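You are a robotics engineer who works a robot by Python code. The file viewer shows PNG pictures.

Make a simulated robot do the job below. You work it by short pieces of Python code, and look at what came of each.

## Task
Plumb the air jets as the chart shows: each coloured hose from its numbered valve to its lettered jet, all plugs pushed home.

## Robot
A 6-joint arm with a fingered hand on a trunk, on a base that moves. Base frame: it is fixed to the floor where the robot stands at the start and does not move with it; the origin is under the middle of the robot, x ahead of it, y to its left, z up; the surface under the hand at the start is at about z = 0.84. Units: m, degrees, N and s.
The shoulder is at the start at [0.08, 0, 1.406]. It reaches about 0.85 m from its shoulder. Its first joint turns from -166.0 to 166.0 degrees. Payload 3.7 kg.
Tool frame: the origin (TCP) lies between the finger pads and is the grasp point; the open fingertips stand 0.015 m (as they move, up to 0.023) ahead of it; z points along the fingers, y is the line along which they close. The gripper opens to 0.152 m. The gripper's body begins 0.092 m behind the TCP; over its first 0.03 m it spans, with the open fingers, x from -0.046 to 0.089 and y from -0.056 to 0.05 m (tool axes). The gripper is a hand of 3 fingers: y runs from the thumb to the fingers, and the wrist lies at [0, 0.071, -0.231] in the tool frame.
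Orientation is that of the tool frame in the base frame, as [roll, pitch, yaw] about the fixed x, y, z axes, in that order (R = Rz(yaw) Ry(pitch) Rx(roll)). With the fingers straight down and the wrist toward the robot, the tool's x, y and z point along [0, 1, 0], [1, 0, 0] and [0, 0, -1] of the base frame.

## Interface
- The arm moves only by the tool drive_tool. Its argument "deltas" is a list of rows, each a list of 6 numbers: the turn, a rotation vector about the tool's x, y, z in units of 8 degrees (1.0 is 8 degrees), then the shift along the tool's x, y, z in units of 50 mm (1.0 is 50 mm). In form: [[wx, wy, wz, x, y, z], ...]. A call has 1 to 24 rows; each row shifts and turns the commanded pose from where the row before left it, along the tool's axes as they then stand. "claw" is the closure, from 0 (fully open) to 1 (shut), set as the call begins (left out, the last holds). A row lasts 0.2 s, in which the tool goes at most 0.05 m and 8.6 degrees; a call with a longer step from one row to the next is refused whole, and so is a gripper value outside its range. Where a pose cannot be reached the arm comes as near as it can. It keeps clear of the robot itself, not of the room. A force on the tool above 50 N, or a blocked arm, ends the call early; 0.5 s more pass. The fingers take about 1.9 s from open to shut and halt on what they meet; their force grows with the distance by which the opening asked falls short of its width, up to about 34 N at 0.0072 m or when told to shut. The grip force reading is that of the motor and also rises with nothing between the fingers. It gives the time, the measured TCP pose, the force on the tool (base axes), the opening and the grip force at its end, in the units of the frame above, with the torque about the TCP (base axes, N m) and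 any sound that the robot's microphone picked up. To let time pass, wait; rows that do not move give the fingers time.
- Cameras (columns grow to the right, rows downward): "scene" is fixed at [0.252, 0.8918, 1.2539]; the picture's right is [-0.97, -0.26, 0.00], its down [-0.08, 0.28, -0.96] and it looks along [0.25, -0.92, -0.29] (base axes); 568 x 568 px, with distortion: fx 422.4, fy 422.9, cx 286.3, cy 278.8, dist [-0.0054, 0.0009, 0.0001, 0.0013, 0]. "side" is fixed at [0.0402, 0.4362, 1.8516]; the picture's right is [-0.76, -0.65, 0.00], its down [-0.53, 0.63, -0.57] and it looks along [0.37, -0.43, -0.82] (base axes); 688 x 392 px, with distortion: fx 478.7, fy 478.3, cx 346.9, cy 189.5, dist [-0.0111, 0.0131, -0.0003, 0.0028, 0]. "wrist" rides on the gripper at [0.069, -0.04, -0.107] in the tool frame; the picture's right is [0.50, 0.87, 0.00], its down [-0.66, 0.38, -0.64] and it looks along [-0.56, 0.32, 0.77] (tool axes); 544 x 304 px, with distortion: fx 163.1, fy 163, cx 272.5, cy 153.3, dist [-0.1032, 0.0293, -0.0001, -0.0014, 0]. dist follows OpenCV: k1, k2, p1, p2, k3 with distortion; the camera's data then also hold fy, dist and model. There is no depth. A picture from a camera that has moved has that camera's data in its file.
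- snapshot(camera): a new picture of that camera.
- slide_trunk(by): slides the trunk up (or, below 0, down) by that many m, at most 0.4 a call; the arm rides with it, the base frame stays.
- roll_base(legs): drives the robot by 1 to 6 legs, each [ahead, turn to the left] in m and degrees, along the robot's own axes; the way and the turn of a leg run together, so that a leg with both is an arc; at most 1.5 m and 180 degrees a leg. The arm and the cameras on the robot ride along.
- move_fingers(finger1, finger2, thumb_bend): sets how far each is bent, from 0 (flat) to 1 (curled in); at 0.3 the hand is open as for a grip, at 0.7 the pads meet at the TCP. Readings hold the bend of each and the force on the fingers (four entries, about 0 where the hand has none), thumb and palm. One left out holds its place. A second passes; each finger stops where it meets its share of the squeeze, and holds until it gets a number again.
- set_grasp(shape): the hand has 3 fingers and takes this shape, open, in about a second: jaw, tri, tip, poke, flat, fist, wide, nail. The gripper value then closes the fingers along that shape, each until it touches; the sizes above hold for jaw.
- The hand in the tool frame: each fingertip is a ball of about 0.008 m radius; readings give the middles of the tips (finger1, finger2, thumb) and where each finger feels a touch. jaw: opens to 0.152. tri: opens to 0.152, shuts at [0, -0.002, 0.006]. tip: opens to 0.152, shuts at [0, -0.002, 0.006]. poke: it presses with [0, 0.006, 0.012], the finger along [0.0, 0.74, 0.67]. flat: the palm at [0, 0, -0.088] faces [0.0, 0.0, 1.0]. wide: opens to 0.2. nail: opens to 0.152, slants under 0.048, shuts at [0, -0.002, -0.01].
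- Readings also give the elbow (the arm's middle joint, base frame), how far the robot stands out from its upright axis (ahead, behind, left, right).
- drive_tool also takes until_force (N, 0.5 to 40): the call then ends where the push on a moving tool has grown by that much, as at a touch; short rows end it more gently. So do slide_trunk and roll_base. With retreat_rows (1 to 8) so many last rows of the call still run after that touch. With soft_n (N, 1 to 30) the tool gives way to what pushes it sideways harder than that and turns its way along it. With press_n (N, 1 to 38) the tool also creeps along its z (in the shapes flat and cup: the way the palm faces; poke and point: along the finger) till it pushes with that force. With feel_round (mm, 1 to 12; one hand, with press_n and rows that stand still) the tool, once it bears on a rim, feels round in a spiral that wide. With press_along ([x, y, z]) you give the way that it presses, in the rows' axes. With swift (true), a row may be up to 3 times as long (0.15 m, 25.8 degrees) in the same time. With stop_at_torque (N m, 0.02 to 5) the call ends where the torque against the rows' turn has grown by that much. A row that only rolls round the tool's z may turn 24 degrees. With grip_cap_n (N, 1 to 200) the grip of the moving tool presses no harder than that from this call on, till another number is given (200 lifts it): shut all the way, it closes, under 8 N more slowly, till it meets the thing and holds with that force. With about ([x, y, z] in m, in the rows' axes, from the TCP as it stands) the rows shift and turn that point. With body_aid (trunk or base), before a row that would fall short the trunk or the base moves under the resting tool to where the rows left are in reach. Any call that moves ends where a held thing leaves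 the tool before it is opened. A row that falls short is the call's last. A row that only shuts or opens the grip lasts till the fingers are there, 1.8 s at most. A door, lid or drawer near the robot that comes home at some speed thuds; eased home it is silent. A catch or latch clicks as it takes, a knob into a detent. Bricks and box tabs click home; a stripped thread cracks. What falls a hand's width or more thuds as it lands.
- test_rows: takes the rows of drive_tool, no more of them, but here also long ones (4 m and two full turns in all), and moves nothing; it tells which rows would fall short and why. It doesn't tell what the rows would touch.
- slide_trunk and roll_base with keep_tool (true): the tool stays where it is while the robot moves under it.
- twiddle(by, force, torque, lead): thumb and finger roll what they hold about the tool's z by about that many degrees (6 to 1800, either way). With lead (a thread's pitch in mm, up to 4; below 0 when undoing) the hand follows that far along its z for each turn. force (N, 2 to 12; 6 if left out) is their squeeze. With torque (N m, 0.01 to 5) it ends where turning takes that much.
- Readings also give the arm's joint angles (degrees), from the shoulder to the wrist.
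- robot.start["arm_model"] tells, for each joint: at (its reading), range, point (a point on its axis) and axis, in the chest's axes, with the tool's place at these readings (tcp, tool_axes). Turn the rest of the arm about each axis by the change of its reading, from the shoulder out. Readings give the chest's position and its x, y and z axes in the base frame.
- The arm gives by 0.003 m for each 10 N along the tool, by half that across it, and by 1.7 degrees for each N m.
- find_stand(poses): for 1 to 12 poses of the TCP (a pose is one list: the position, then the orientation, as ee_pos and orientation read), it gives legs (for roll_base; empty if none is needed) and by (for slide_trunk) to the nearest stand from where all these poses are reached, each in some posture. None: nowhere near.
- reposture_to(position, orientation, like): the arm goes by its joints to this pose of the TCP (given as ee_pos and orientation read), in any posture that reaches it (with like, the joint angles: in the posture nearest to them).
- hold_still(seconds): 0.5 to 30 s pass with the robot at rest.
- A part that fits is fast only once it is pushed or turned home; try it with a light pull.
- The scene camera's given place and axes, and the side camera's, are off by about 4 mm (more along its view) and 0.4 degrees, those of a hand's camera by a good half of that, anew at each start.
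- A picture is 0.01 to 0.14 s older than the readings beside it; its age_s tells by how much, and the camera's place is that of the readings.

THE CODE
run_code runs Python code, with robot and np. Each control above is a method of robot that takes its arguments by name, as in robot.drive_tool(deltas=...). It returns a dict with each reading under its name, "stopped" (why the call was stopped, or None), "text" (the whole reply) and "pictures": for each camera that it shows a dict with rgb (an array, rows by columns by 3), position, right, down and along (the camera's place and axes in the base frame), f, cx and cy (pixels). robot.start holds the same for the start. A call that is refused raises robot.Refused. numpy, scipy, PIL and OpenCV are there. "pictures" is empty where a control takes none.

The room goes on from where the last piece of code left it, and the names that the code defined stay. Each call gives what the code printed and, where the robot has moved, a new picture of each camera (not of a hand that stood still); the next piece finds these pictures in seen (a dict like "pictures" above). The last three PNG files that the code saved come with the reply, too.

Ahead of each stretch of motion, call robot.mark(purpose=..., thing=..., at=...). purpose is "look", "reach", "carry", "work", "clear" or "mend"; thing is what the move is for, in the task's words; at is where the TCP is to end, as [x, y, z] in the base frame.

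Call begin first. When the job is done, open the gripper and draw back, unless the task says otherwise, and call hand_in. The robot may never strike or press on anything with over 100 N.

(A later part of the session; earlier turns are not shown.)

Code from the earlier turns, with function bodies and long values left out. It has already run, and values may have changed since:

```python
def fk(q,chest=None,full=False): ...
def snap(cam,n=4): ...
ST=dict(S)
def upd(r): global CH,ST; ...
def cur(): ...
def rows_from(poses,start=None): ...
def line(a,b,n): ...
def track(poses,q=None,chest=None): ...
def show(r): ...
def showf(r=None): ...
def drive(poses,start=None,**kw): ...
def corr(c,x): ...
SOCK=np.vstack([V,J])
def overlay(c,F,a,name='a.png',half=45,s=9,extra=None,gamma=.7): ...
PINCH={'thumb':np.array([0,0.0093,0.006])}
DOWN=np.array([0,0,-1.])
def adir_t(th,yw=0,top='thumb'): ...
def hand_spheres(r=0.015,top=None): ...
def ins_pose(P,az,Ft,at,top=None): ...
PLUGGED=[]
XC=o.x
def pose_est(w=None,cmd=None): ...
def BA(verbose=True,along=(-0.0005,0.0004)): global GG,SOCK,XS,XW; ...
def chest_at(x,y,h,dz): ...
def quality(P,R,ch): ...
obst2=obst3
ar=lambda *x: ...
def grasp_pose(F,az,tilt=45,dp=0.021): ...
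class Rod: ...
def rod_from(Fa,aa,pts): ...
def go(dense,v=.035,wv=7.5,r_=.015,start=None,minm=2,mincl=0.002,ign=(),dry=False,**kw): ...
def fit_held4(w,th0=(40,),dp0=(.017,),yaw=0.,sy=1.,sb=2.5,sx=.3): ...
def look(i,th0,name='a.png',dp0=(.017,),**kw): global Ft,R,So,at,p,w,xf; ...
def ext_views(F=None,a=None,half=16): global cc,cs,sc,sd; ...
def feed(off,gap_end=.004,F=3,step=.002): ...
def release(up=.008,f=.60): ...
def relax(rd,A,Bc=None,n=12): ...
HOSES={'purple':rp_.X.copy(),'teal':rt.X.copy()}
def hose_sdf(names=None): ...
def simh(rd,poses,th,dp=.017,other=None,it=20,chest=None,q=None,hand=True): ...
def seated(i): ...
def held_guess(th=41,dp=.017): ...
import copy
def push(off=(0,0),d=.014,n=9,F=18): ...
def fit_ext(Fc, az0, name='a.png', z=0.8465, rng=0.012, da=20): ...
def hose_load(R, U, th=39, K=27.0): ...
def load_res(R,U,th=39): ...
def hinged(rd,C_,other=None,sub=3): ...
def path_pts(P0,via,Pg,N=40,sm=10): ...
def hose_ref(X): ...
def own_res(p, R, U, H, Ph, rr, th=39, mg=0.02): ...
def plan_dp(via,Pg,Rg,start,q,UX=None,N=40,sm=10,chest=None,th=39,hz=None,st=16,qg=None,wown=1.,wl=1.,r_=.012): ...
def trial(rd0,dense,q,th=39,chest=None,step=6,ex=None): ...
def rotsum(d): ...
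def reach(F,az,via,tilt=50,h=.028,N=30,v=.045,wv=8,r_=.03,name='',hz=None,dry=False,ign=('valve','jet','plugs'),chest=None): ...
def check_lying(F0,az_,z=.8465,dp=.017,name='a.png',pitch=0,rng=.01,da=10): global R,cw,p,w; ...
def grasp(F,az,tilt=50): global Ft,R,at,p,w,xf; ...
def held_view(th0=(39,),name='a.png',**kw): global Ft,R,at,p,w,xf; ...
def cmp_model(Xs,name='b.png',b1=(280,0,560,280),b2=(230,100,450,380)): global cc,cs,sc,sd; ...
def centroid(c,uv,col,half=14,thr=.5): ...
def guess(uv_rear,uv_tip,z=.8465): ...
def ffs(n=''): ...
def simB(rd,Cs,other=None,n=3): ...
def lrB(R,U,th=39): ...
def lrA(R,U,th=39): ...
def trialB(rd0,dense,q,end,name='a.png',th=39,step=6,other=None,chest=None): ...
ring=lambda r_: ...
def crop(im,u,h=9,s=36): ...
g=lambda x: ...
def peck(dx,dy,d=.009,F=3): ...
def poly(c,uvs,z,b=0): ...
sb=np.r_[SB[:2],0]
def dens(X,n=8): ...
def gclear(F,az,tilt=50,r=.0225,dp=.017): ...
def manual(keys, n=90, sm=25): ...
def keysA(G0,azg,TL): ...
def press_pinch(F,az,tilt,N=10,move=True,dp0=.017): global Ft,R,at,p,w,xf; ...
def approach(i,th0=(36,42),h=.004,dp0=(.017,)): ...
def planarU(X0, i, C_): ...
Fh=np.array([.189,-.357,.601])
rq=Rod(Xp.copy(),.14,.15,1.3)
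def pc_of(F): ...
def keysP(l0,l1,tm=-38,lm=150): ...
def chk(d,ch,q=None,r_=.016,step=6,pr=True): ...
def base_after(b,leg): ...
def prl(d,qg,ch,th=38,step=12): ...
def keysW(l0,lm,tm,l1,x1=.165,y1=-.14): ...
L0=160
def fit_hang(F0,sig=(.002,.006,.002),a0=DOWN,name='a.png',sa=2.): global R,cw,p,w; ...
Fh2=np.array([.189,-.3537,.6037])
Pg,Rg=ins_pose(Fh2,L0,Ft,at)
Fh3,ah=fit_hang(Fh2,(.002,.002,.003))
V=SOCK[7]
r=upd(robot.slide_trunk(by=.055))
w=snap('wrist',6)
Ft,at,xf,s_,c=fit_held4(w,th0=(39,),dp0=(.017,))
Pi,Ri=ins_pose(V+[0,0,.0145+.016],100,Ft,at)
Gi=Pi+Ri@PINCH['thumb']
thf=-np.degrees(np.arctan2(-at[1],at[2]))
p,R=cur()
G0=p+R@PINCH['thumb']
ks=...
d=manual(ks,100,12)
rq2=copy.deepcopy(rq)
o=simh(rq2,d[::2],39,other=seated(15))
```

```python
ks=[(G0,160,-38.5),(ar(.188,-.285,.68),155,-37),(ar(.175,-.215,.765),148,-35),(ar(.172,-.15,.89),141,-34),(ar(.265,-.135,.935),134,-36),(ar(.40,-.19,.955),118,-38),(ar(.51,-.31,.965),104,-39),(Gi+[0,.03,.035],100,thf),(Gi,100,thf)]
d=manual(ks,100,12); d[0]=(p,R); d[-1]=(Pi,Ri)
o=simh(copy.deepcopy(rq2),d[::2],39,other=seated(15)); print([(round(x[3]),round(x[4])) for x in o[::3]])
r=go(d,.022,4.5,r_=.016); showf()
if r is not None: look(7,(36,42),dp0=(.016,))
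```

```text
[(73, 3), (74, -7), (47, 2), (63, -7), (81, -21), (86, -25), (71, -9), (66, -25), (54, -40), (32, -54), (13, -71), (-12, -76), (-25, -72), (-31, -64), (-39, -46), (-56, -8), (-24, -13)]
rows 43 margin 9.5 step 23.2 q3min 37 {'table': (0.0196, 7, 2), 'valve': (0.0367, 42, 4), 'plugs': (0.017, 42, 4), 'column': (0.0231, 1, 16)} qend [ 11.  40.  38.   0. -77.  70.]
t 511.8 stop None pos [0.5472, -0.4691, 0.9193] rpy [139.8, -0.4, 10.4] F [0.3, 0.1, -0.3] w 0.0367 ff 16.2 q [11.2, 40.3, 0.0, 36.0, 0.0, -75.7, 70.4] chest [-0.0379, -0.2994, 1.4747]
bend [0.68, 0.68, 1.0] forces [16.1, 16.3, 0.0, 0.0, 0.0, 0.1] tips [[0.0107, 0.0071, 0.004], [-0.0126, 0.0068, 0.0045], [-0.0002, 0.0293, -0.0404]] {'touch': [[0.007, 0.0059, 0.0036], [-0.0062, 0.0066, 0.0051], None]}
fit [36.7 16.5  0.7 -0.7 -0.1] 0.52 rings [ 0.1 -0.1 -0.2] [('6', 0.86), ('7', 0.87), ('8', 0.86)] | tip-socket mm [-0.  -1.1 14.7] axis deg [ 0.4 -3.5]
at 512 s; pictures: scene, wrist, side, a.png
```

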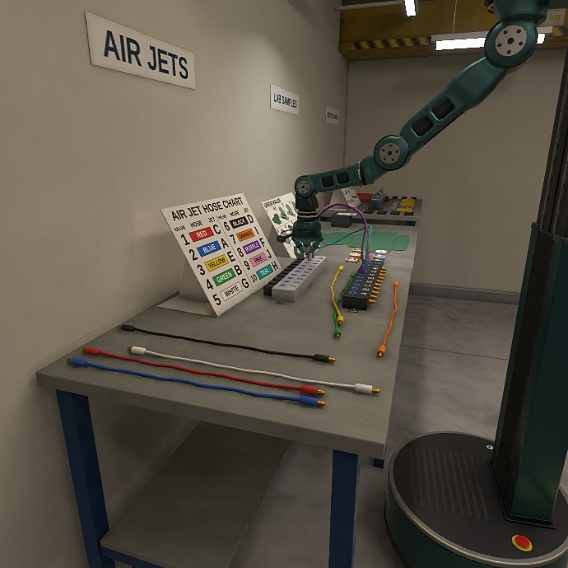

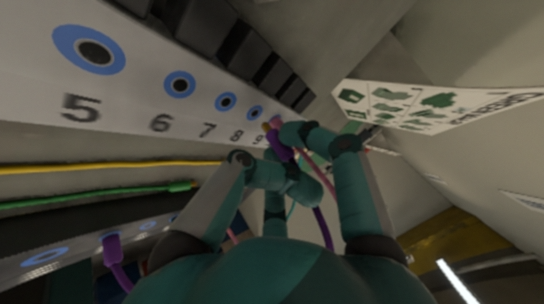

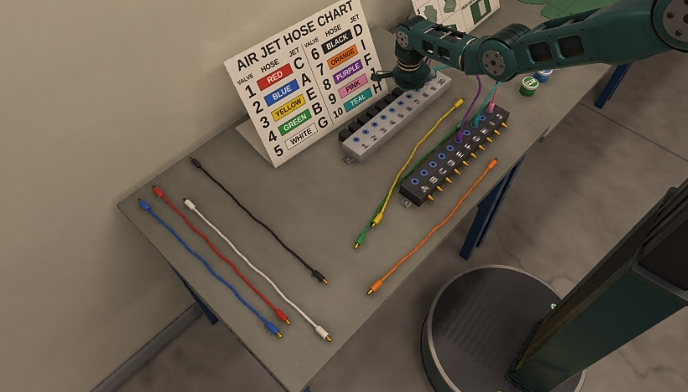

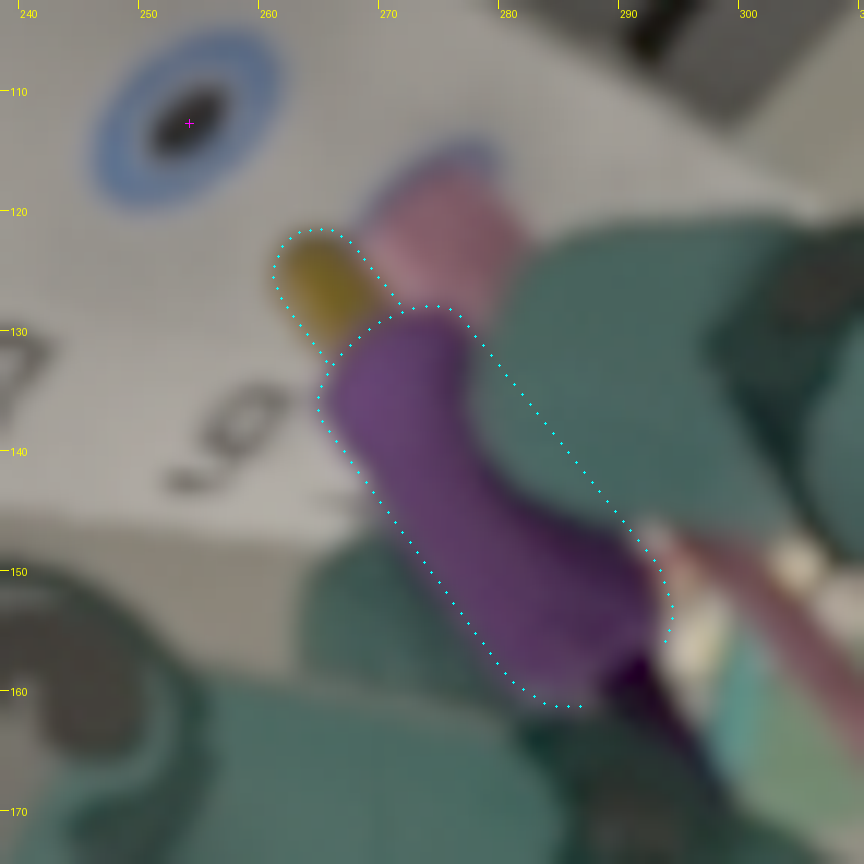

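```python
robot.mark(purpose='work',thing='push purple plug into valve 8',at=[float(v) for v in Pi-[0,0,.031]])
approach(7,dp0=(.016,))
```

```text
t 513.0 stop None pos [0.5483, -0.4701, 0.9091] rpy [143.5, -0.7, 10.4] F [-0.2, -1.2, 0.1] w 0.0367 ff 15.4 q [12.8, 43.4, 0.0, 28.6, 3.6, -72.7, 67.7] chest [-0.0378, -0.2996, 1.4746]
bend [0.68, 0.68, 1.0] forces [16.1, 16.3, 0.1, 0.0, 0.0, 0.0] tips [[0.0107, 0.0071, 0.004], [-0.0126, 0.0068, 0.0045], [-0.0002, 0.0293, -0.0404]] {'touch': [[0.0063, 0.0051, 0.0046], [-0.0074, 0.0071, 0.0052], None]}
fit [37.1 16.5  0.7 -0.5 -0.1] 0.51 rings [ 0.  -0.2 -0.5] [('6', 0.85), ('7', 0.86), ('8', 0.75)] | tip-socket mm [0.3 0.4 4. ] axis deg [0.  0.7]
at 513 s; pictures: scene, wrist, side, a.png, b.png
```

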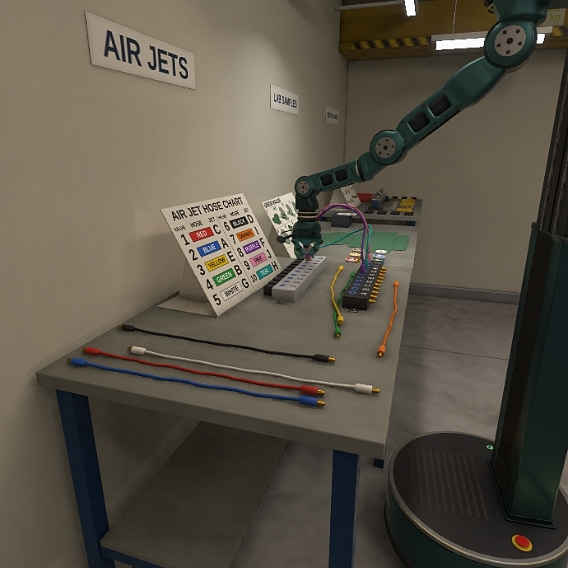

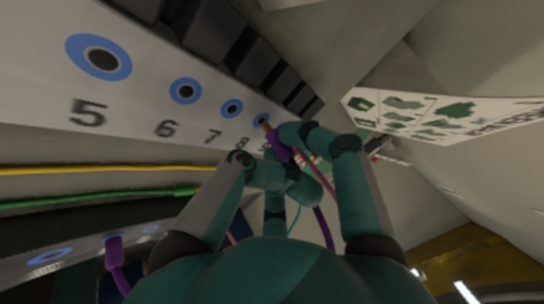

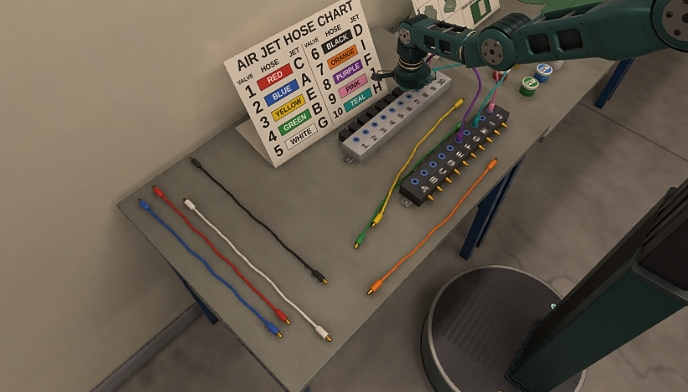

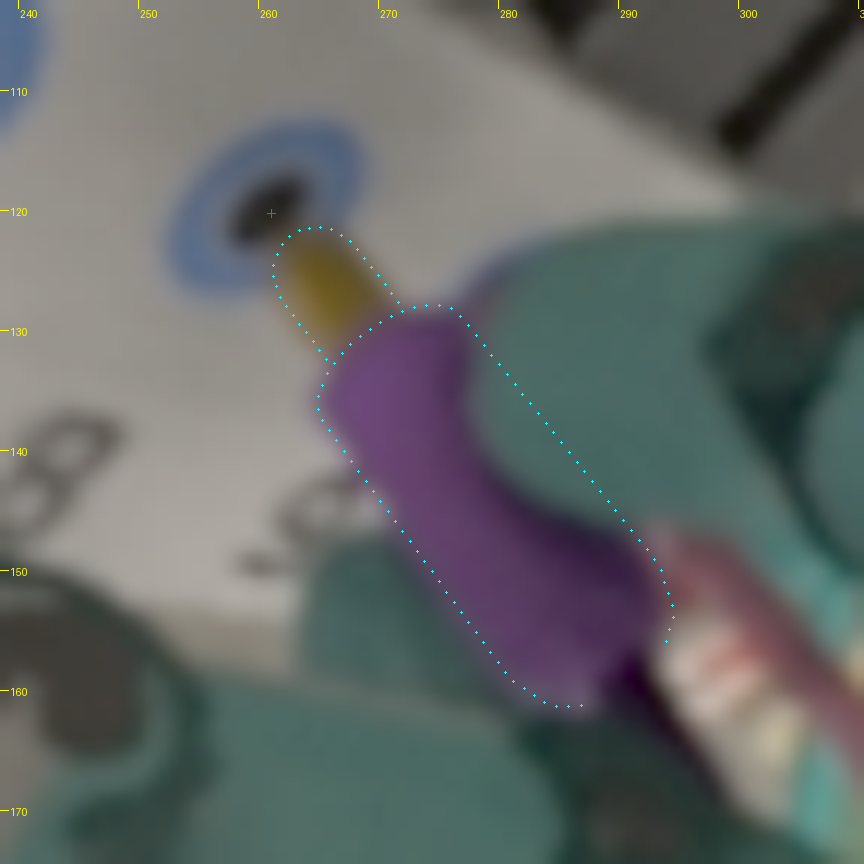

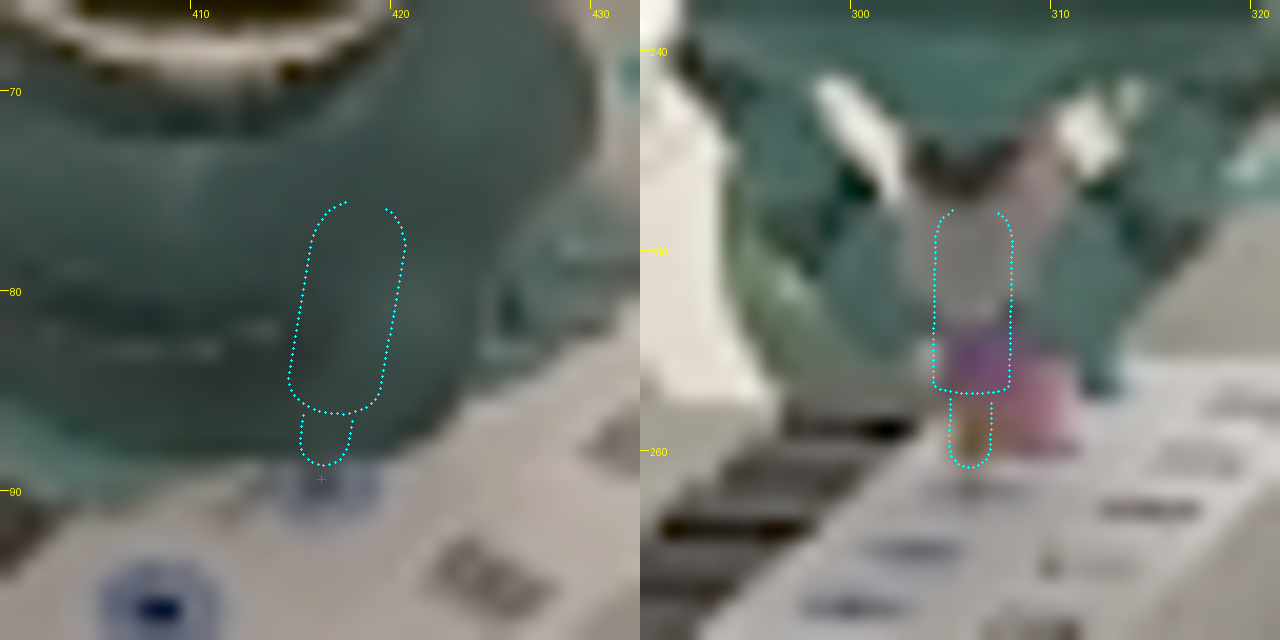

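```python
pp,RR=cur(); ps=line((pp,RR),(pp-[0,0,.029],RR),10); print(np.round(track(ps)[:,2])); t=robot.test_rows(deltas=rows_from(ps))['text']; print(t[:300])
if 'fall short' not in t and not np.isnan(track(ps)).any():
    r=feed((.0003,.0004)); look(7,(37,),dp0=(.016,)); show(ST)
```

```text
[26. 22. 15. nan nan nan nan nan nan nan]
would fall short: row 5, 7, 9 (row 5: the arm is stretched; short by 0.005 m and 0.0 degrees; the last pose is in reach with the trunk moved by -0.15 m; with body_aid the robot looks for a place from which the rows are in reach)
fingertips at the last pose, as now bent (base frame): [[0.561, -0.475,
at 513 s; pictures: scene, wrist, side
```

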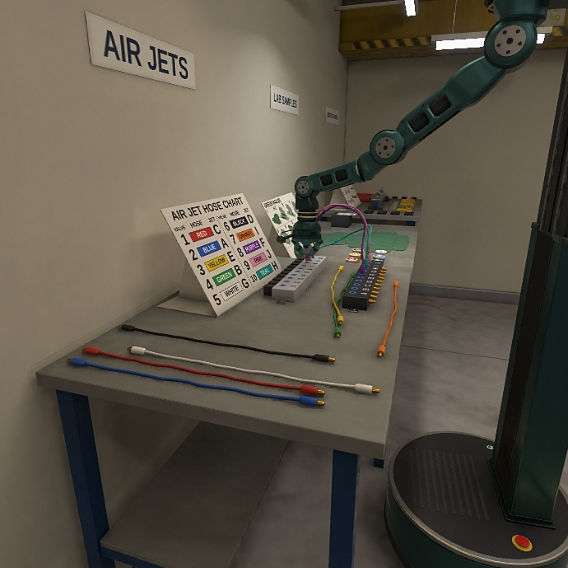

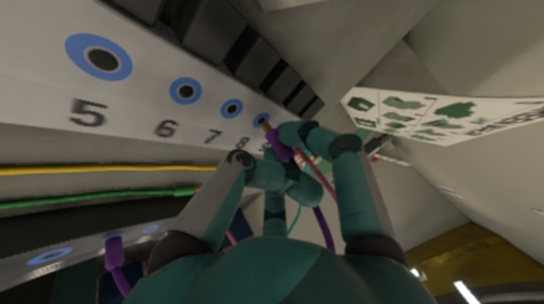

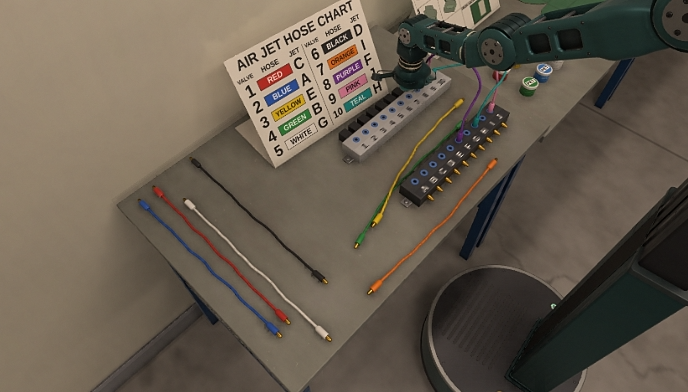

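```python
pp,RR=cur(); r=drive(line((pp,RR),(pp+[0,0,.009],RR),2))
r=upd(robot.slide_trunk(by=-.045,keep_tool=True)); show(r); showf(); look(7,(37,),dp0=(.016,))
approach(7,(37,),dp0=(.016,))
pp,RR=cur(); ps=line((pp,RR),(pp-[0,0,.029],RR),10); print(np.round(track(ps)[:,2]))
```

```text
t 513.9 stop None pos [0.5482, -0.47, 0.9181] rpy [143.5, -0.7, 10.4] F [-0.3, -0.4, 0.0] w 0.0368 ff 16.3 q [12.8, 41.6, 0.0, 34.5, 3.6, -76.7, 67.9] chest [-0.0379, -0.2997, 1.4746]
t 515.2 stop None pos [0.5479, -0.47, 0.9184] rpy [143.5, -0.7, 10.4] F [0.3, -0.2, 0.1] w 0.0363 ff 16.3 q [12.8, 37.7, 0.0, 52.1, 3.5, -90.5, 68.7] chest [-0.0373, -0.3012, 1.43]
bend [0.68, 0.68, 1.0] forces [16.2, 16.2, 0.1, 0.0, 0.1, 0.0] tips [[0.0107, 0.0071, 0.004], [-0.0126, 0.0068, 0.0045], [0.0001, 0.0289, -0.0398]] {'touch': [[0.0058, 0.0061, 0.0042], [-0.0067, 0.0071, 0.0055], None]}
fit [36.8 16.5  0.7 -0.7 -0.1] 0.51 rings [ 0.4 -0.7 -0.7] [('6', 0.84), ('7', 0.86), ('8', 0.86)] | tip-socket mm [ 0.  -0.  13.2] axis deg [0.  0.3]
t 516.2 stop None pos [0.5491, -0.4698, 0.9072] rpy [143.5, -0.6, 10.3] F [0.5, -0.9, -1.3] w 0.0363 ff 16.9 q [12.8, 38.2, 0.0, 48.8, 3.5, -87.7, 68.6] chest [-0.0373, -0.3012, 1.4301]
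bend [0.68, 0.68, 1.0] forces [16.2, 16.3, 0.1, 0.0, 0.0, 0.0] tips [[0.0107, 0.0071, 0.004], [-0.0126, 0.0068, 0.0045], [0.0001, 0.0289, -0.0398]] {'touch': [[0.0055, 0.0053, 0.0043], [-0.0071, 0.0071, 0.0053], None]}
fit [37.7 16.5  0.6 -0.4 -0.1] 0.5 rings [ 0.4 -0.3 -0.7] [('6', 0.84), ('7', 0.86), ('8', 0.74)] | tip-socket mm [0.2 0.2 2.8] axis deg [-0.   1.2]
[47. 46. 45. 44. 43. 42. 41. 39. 38. 37.]
at 516 s; pictures: scene, wrist, side, a.png, b.png
```

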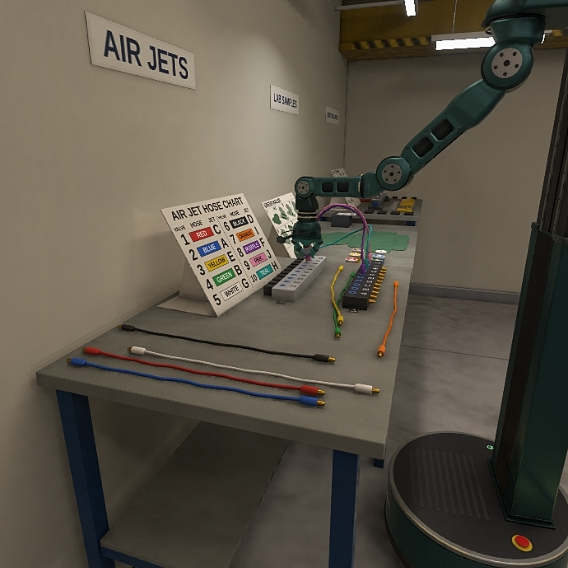

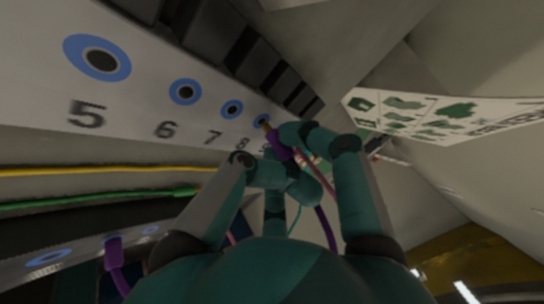

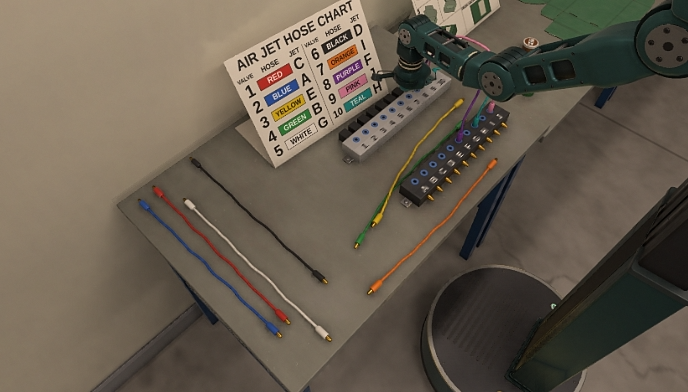

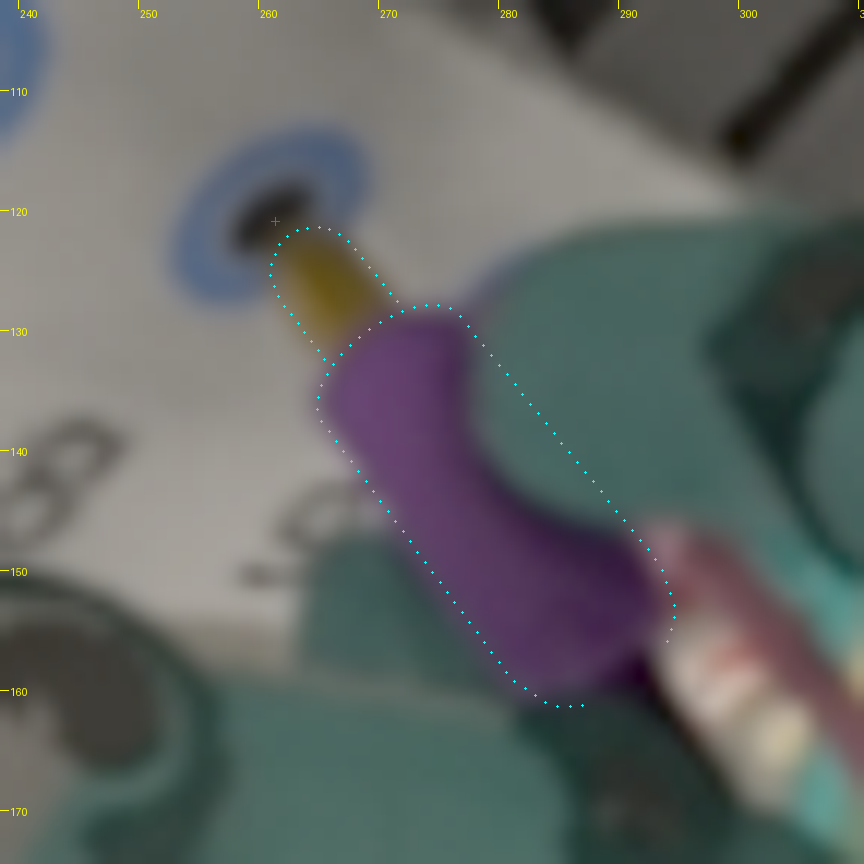

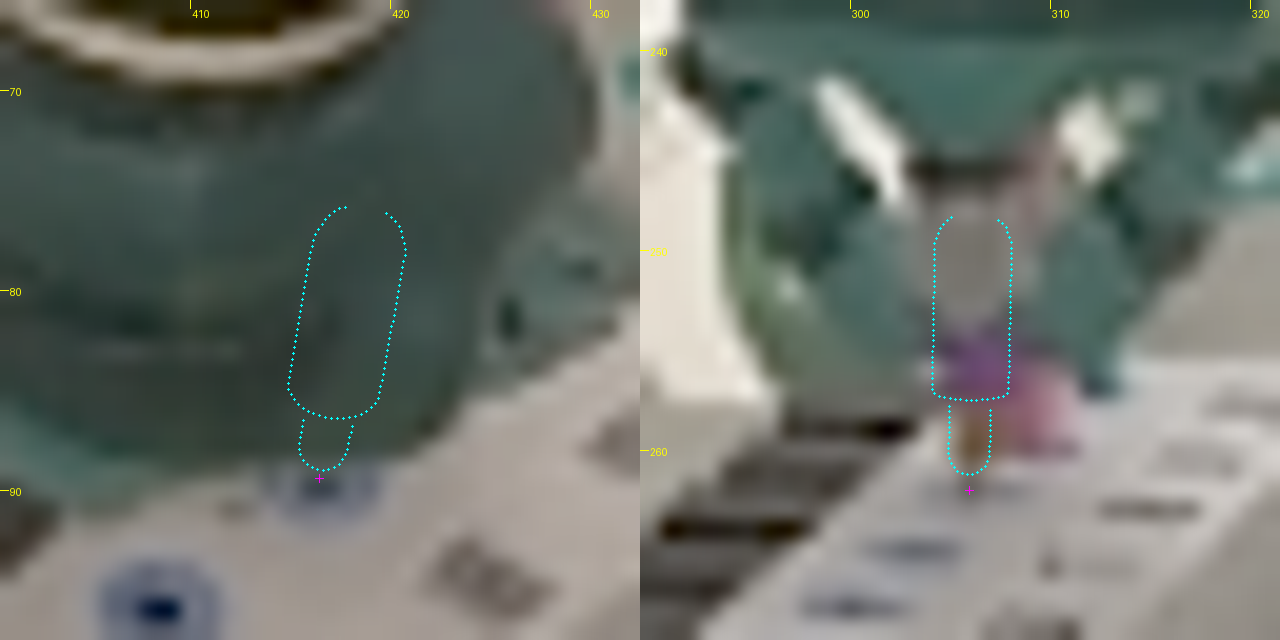

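```python
r=feed((0,0)); look(7,(37,),dp0=(.016,))
```

```text
t 518.6 stop stopped in row 10: the force on the tool changed by as much as was asked; the commanded pose now lies on the row's line, as far along as the tool got F [0.1, 0.1, 1.2] T [-0.02, 0.0, 0.03] ff [16.1, 16.6, 0.0] heard None | front gap [1.  1.  8.7] touch [ 1.   0.2 25. ] tipsx [ 11.3 -12.6]
fit [38.8 15.6  0.5 -0.4 -0.1] 0.45 rings [ 0.9  0.4 -0.6] [('6', 0.82), ('7', 0.85)] | tip-socket mm [ 0.3  1.5 -5.8] axis deg [-0.2  2.2]
at 519 s; pictures: scene, wrist, side, a.png
```

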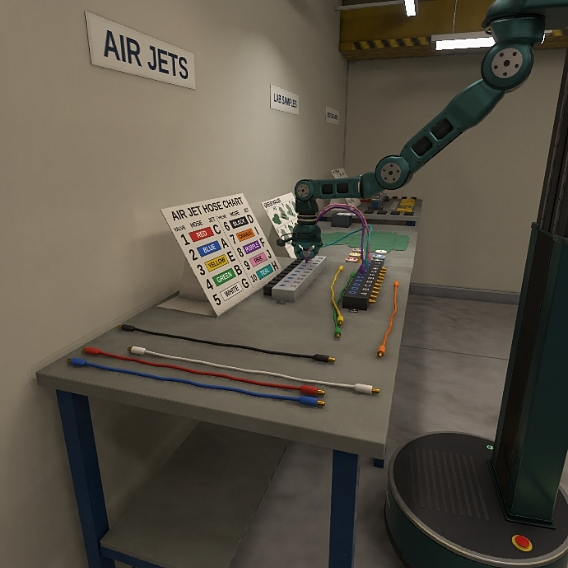

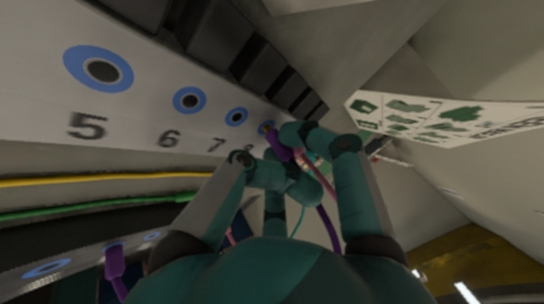

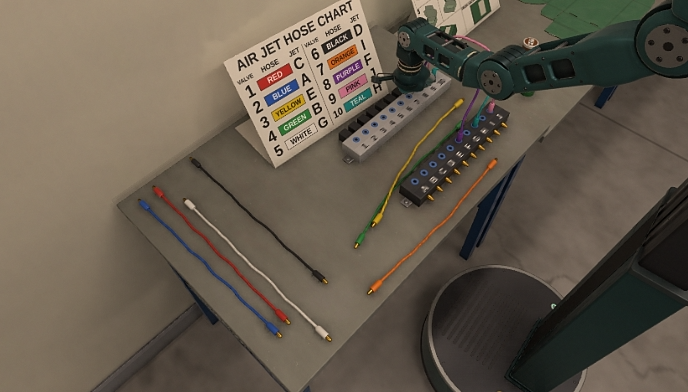

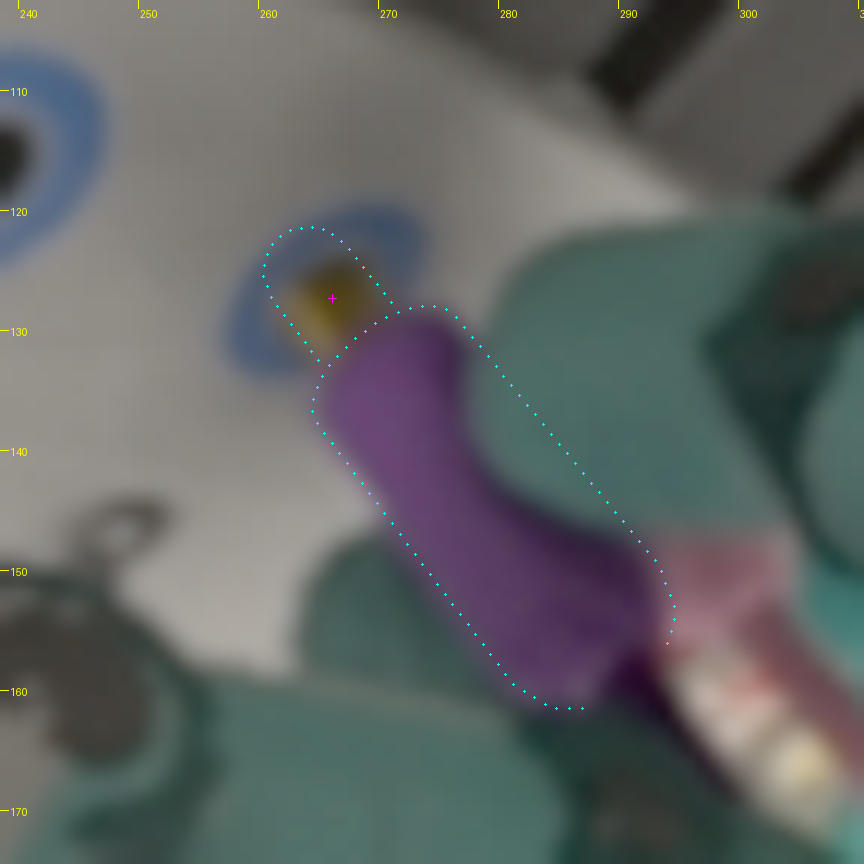

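```python
r=push((0,0),.0175,10,20); look(7,(37,),dp0=(.014,))
```

```text
t 521.2 stop None F [-0.8, 0.2, 9.9] T [-0.07, 0.0, -0.03] ff [16.7, 18.0, 0.1] heard snap | front gap [ 1.6  1.  -1.2] touch [ 0.9  0.2 15.2] tipsx [  9.8 -13.4]
fit [39.1 14.2  1.7 -0.2 -0.1] 0.29 rings [ 0.4  0.1 -0.3] [('6', 0.8), ('7', 0.87)] | tip-socket mm [  1.1   2.7 -13.4] axis deg [0.4 2.2]
at 521 s; pictures: scene, wrist, side, a.png
```

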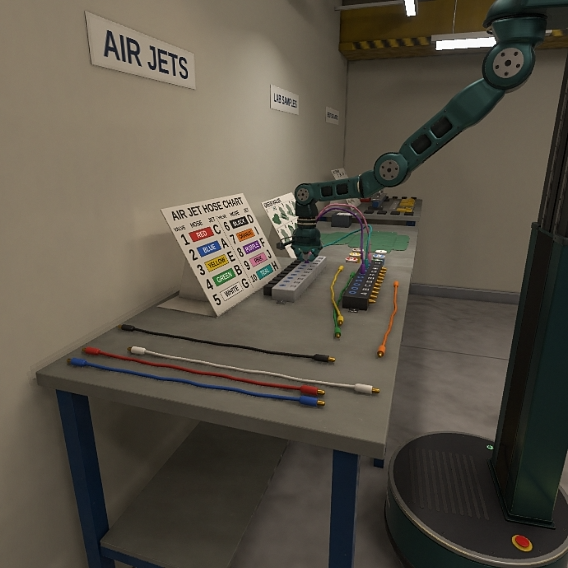

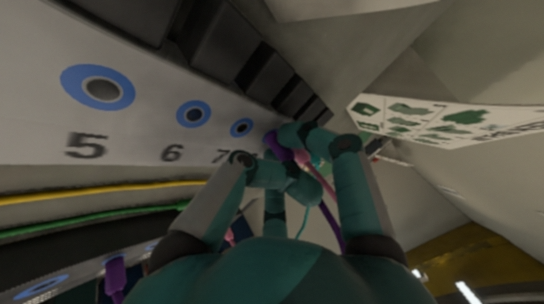

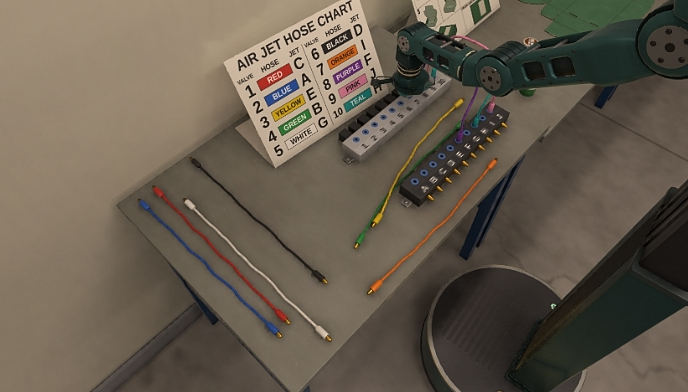

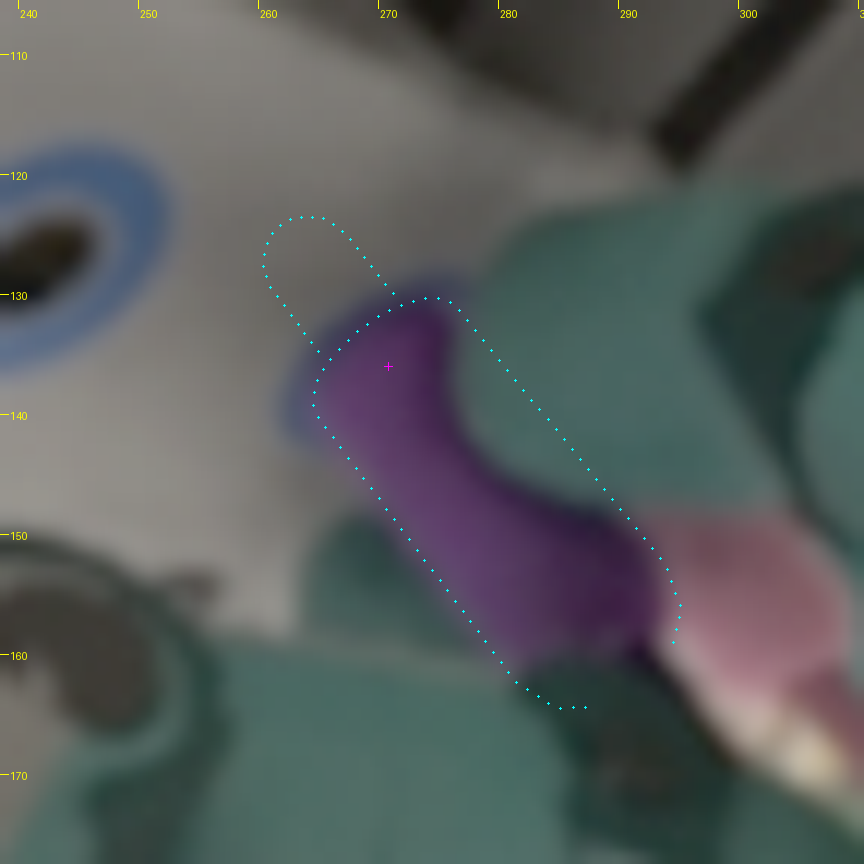

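```python
release(.005,.61); PLUGGED.append(7)
rs=Rod(rod_from(SOCK[7],DOWN,np.array([SOCK[7]+[0,0,.1],[.5,-.456,1.06],[.4,-.41,1.06],SOCK[15]+[0,0,.1],SOCK[15]-[0,0,.015]])),.14,.15,1.3); relax(rs,seated(7),seated(15),20); HOSES['purple']=rs.X.copy(); hzf=hose_sdf()
sd=snap('side',8); sc=snap('scene',8); cs=corr(sd,XS); cc=corr(sc,XC); cc['cx']+=1
F0,a0=guess((488,167),(496.5,158)); For,azo=fit_ext(F0,a0,'a.png'); F0,a0=guess((379,281),(367.5,294.5)); Fol,azl=fit_ext(F0,a0,'b.png')
ORG=poly(cs,[(488,167),(475,184),(460,201),(449,215),(436,227),(420,242),(405,256),(392,268),(379,281)],.843,sb); print(np.round(ORG[:,:2],3).tolist())
Ft,at=held_guess(38)
def full_clear(P,R_,ch,r_=.016):
    m,q,_=quality(P,R_,ch)
    if q is None: return None
    hp,hr=hand_spheres(r_); pts=fk(q,ch,True)[2]; A=hp@R_.T+P; Fa=np.linspace(pts[2],pts[4],8)
    return round(m),np.round(q).astype(int).tolist(),{k:round(float((v-hr).min()),3) for k,v in obst2(A).items() if (v-hr).min()<.012},'hose: hand %.3f arm %.3f'%((hzf(A)-hr).min(),(hzf(Fa)-np.r_[.06,[.045]*7]).min())
for st in ((-.038,-.3,2),(.05,-.297,2),(.12,-.295,2),(.05,-.45,2),(.08,-.15,-15)):
  for dz in (.068,0,-.07):
    ch=chest_at(*st,dz); print(st,dz,'pick',full_clear(*grasp_pose(For+sb,azo,50,.017),ch,.019))
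    for l in (-65,-50): print('      V7',l,full_clear(*ins_pose(SOCK[6]-[0,0,.004],l,Ft,at),ch))
```

```text
t 522.0 stop None F [-0.5, -0.5, 4.8] T [-0.09, 0.01, 0.01] ff [16.9, 17.1, 0.0] heard None | front gap [0.9 2.6 1.7] touch [ 1.1 -0.2 15.5] tipsx [  9.8 -13.4]
bend [0.61, 0.61, 1.0] forces [0.1, 0.0, 0.0, 0.0, 0.0, 0.0] tips [[0.0231, 0.0127, 0.0064], [-0.0234, 0.0123, 0.0054], [0.0004, 0.0296, -0.0405]] {}
[ 0.2525 -0.4163  0.8465] -89.1 0.89
[0.2737 0.0718 0.8465] 83.0 0.9
[[0.254, -0.385], [0.251, -0.316], [0.251, -0.247], [0.249, -0.195], [0.254, -0.146], [0.26, -0.088], [0.265, -0.036], [0.269, 0.008], [0.272, 0.052]]
(-0.038, -0.3, 2) 0.068 pick (0, [-30, 3, 51, -70, -115, -49], {'table': -0.004, 'jet': -0.014}, 'hose: hand 0.062 arm 0.202')
      V7 -65 None
      V7 -50 None
(-0.038, -0.3, 2) 0 pick None
      V7 -65 None
      V7 -50 None
(-0.038, -0.3, 2) -0.07 pick None
      V7 -65 None
      V7 -50 None
(0.05, -0.297, 2) 0.068 pick None
      V7 -65 None
      V7 -50 None
(0.05, -0.297, 2) 0 pick None
      V7 -65 (12, [29, 47, 32, -1, -77, -142], {'valve': 0.0, 'plugs': 0.004}, 'hose: hand -0.004 arm 0.041')
      V7 -50 None
(0.05, -0.297, 2) -0.07 pick None
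      V7 -65 (19, [29, 43, 55, -1, -96, -142], {'valve': 0.0, 'plugs': 0.004}, 'hose: hand -0.004 arm 0.001')
      V7 -50 (17, [27, 47, 47, -1, -92, -155], {'valve': 0.0, 'plugs': 0.004}, 'hose: hand 0.000 arm 0.007')
(0.12, -0.295, 2) 0.068 pick None
      V7 -65 (23, [33, 33, 43, -1, -74, -146], {'valve': 0.0, 'plugs': 0.004}, 'hose: hand -0.004 arm 0.046')
      V7 -50 (14, [31, 38, 34, -1, -70, -158], {'valve': 0.0, 'plugs': 0.004}, 'hose: hand 0.000 arm 0.062')
(0.12, -0.295, 2) 0 pick None
      V7 -65 (22, [33, 29, 65, -1, -93, -147], {'valve': 0.0, 'plugs': 0.004}, 'hose: hand -0.004 arm 0.007')
      V7 -50 (13, [31, 32, 60, -1, -90, -159], {'valve': 0.0, 'plugs': 0.004}, 'hose: hand 0.000 arm 0.013')
(0.12, -0.295, 2) -0.07 pick None
      V7 -65 (8, [33, 30, 79, -1, -107, -147], {'valve': 0.0, 'plugs': 0.004}, 'hose: hand -0.004 arm -0.037')
      V7 -50 (10, [31, 33, 74, -1, -105, -159], {'valve': 0.0, 'plugs': 0.004}, 'hose: hand 0.000 arm -0.035')
(0.05, -0.45, 2) 0.068 pick None
      V7 -65 (16, [13, 37, 36, -2, -72, -125], {'valve': 0.0, 'plugs': 0.004}, 'hose: hand -0.004 arm 0.043')
      V7 -50 None
(0.05, -0.45, 2) 0 pick None
      V7 -65 (24, [13, 32, 61, -2, -91, -126], {'valve': 0.0, 'plugs': 0.004}, 'hose: hand -0.004 arm 0.008')
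      V7 -50 (28, [10, 36, 52, -1, -87, -138], {'valve': 0.0, 'plugs': 0.004}, 'hose: hand 0.000 arm 0.024')
(0.05, -0.45, 2) -0.07 pick None
      V7 -65 (9, [13, 32, 75, -2, -106, -126], {'valve': 0.0, 'plugs': 0.004}, 'hose: hand -0.004 arm -0.022')
      V7 -50 (12, [10, 36, 68, -1, -103, -139], {'valve': 0.0, 'plugs': 0.004}, 'hose: hand 0.000 arm -0.010')
(0.08, -0.15, -15) 0.068 pick (0, [-16, -21, 72, -90, -90, -51], {'table': -0.004, 'jet': -0.014}, 'hose: hand 0.062 arm 0.202')
      V7 -65 None
      V7 -50 None
(0.08, -0.15, -15) 0 pick (-21, [-16, -29, 95, -90, -90, -66], {'table': -0.004, 'jet': -0.014}, 'hose: hand 0.062 arm 0.202')
      V7 -65 None
      V7 -50 None
(0.08, -0.15, -15) -0.07 pick (-33, [-16, -34, 113, -90, -90, -80], {'table': -0.004, 'jet': -0.014}, 'hose: hand 0.062 arm 0.202')
      V7 -65 None
      V7 -50 None
at 523 s; pictures: scene, wrist, side, a.png, b.png
```

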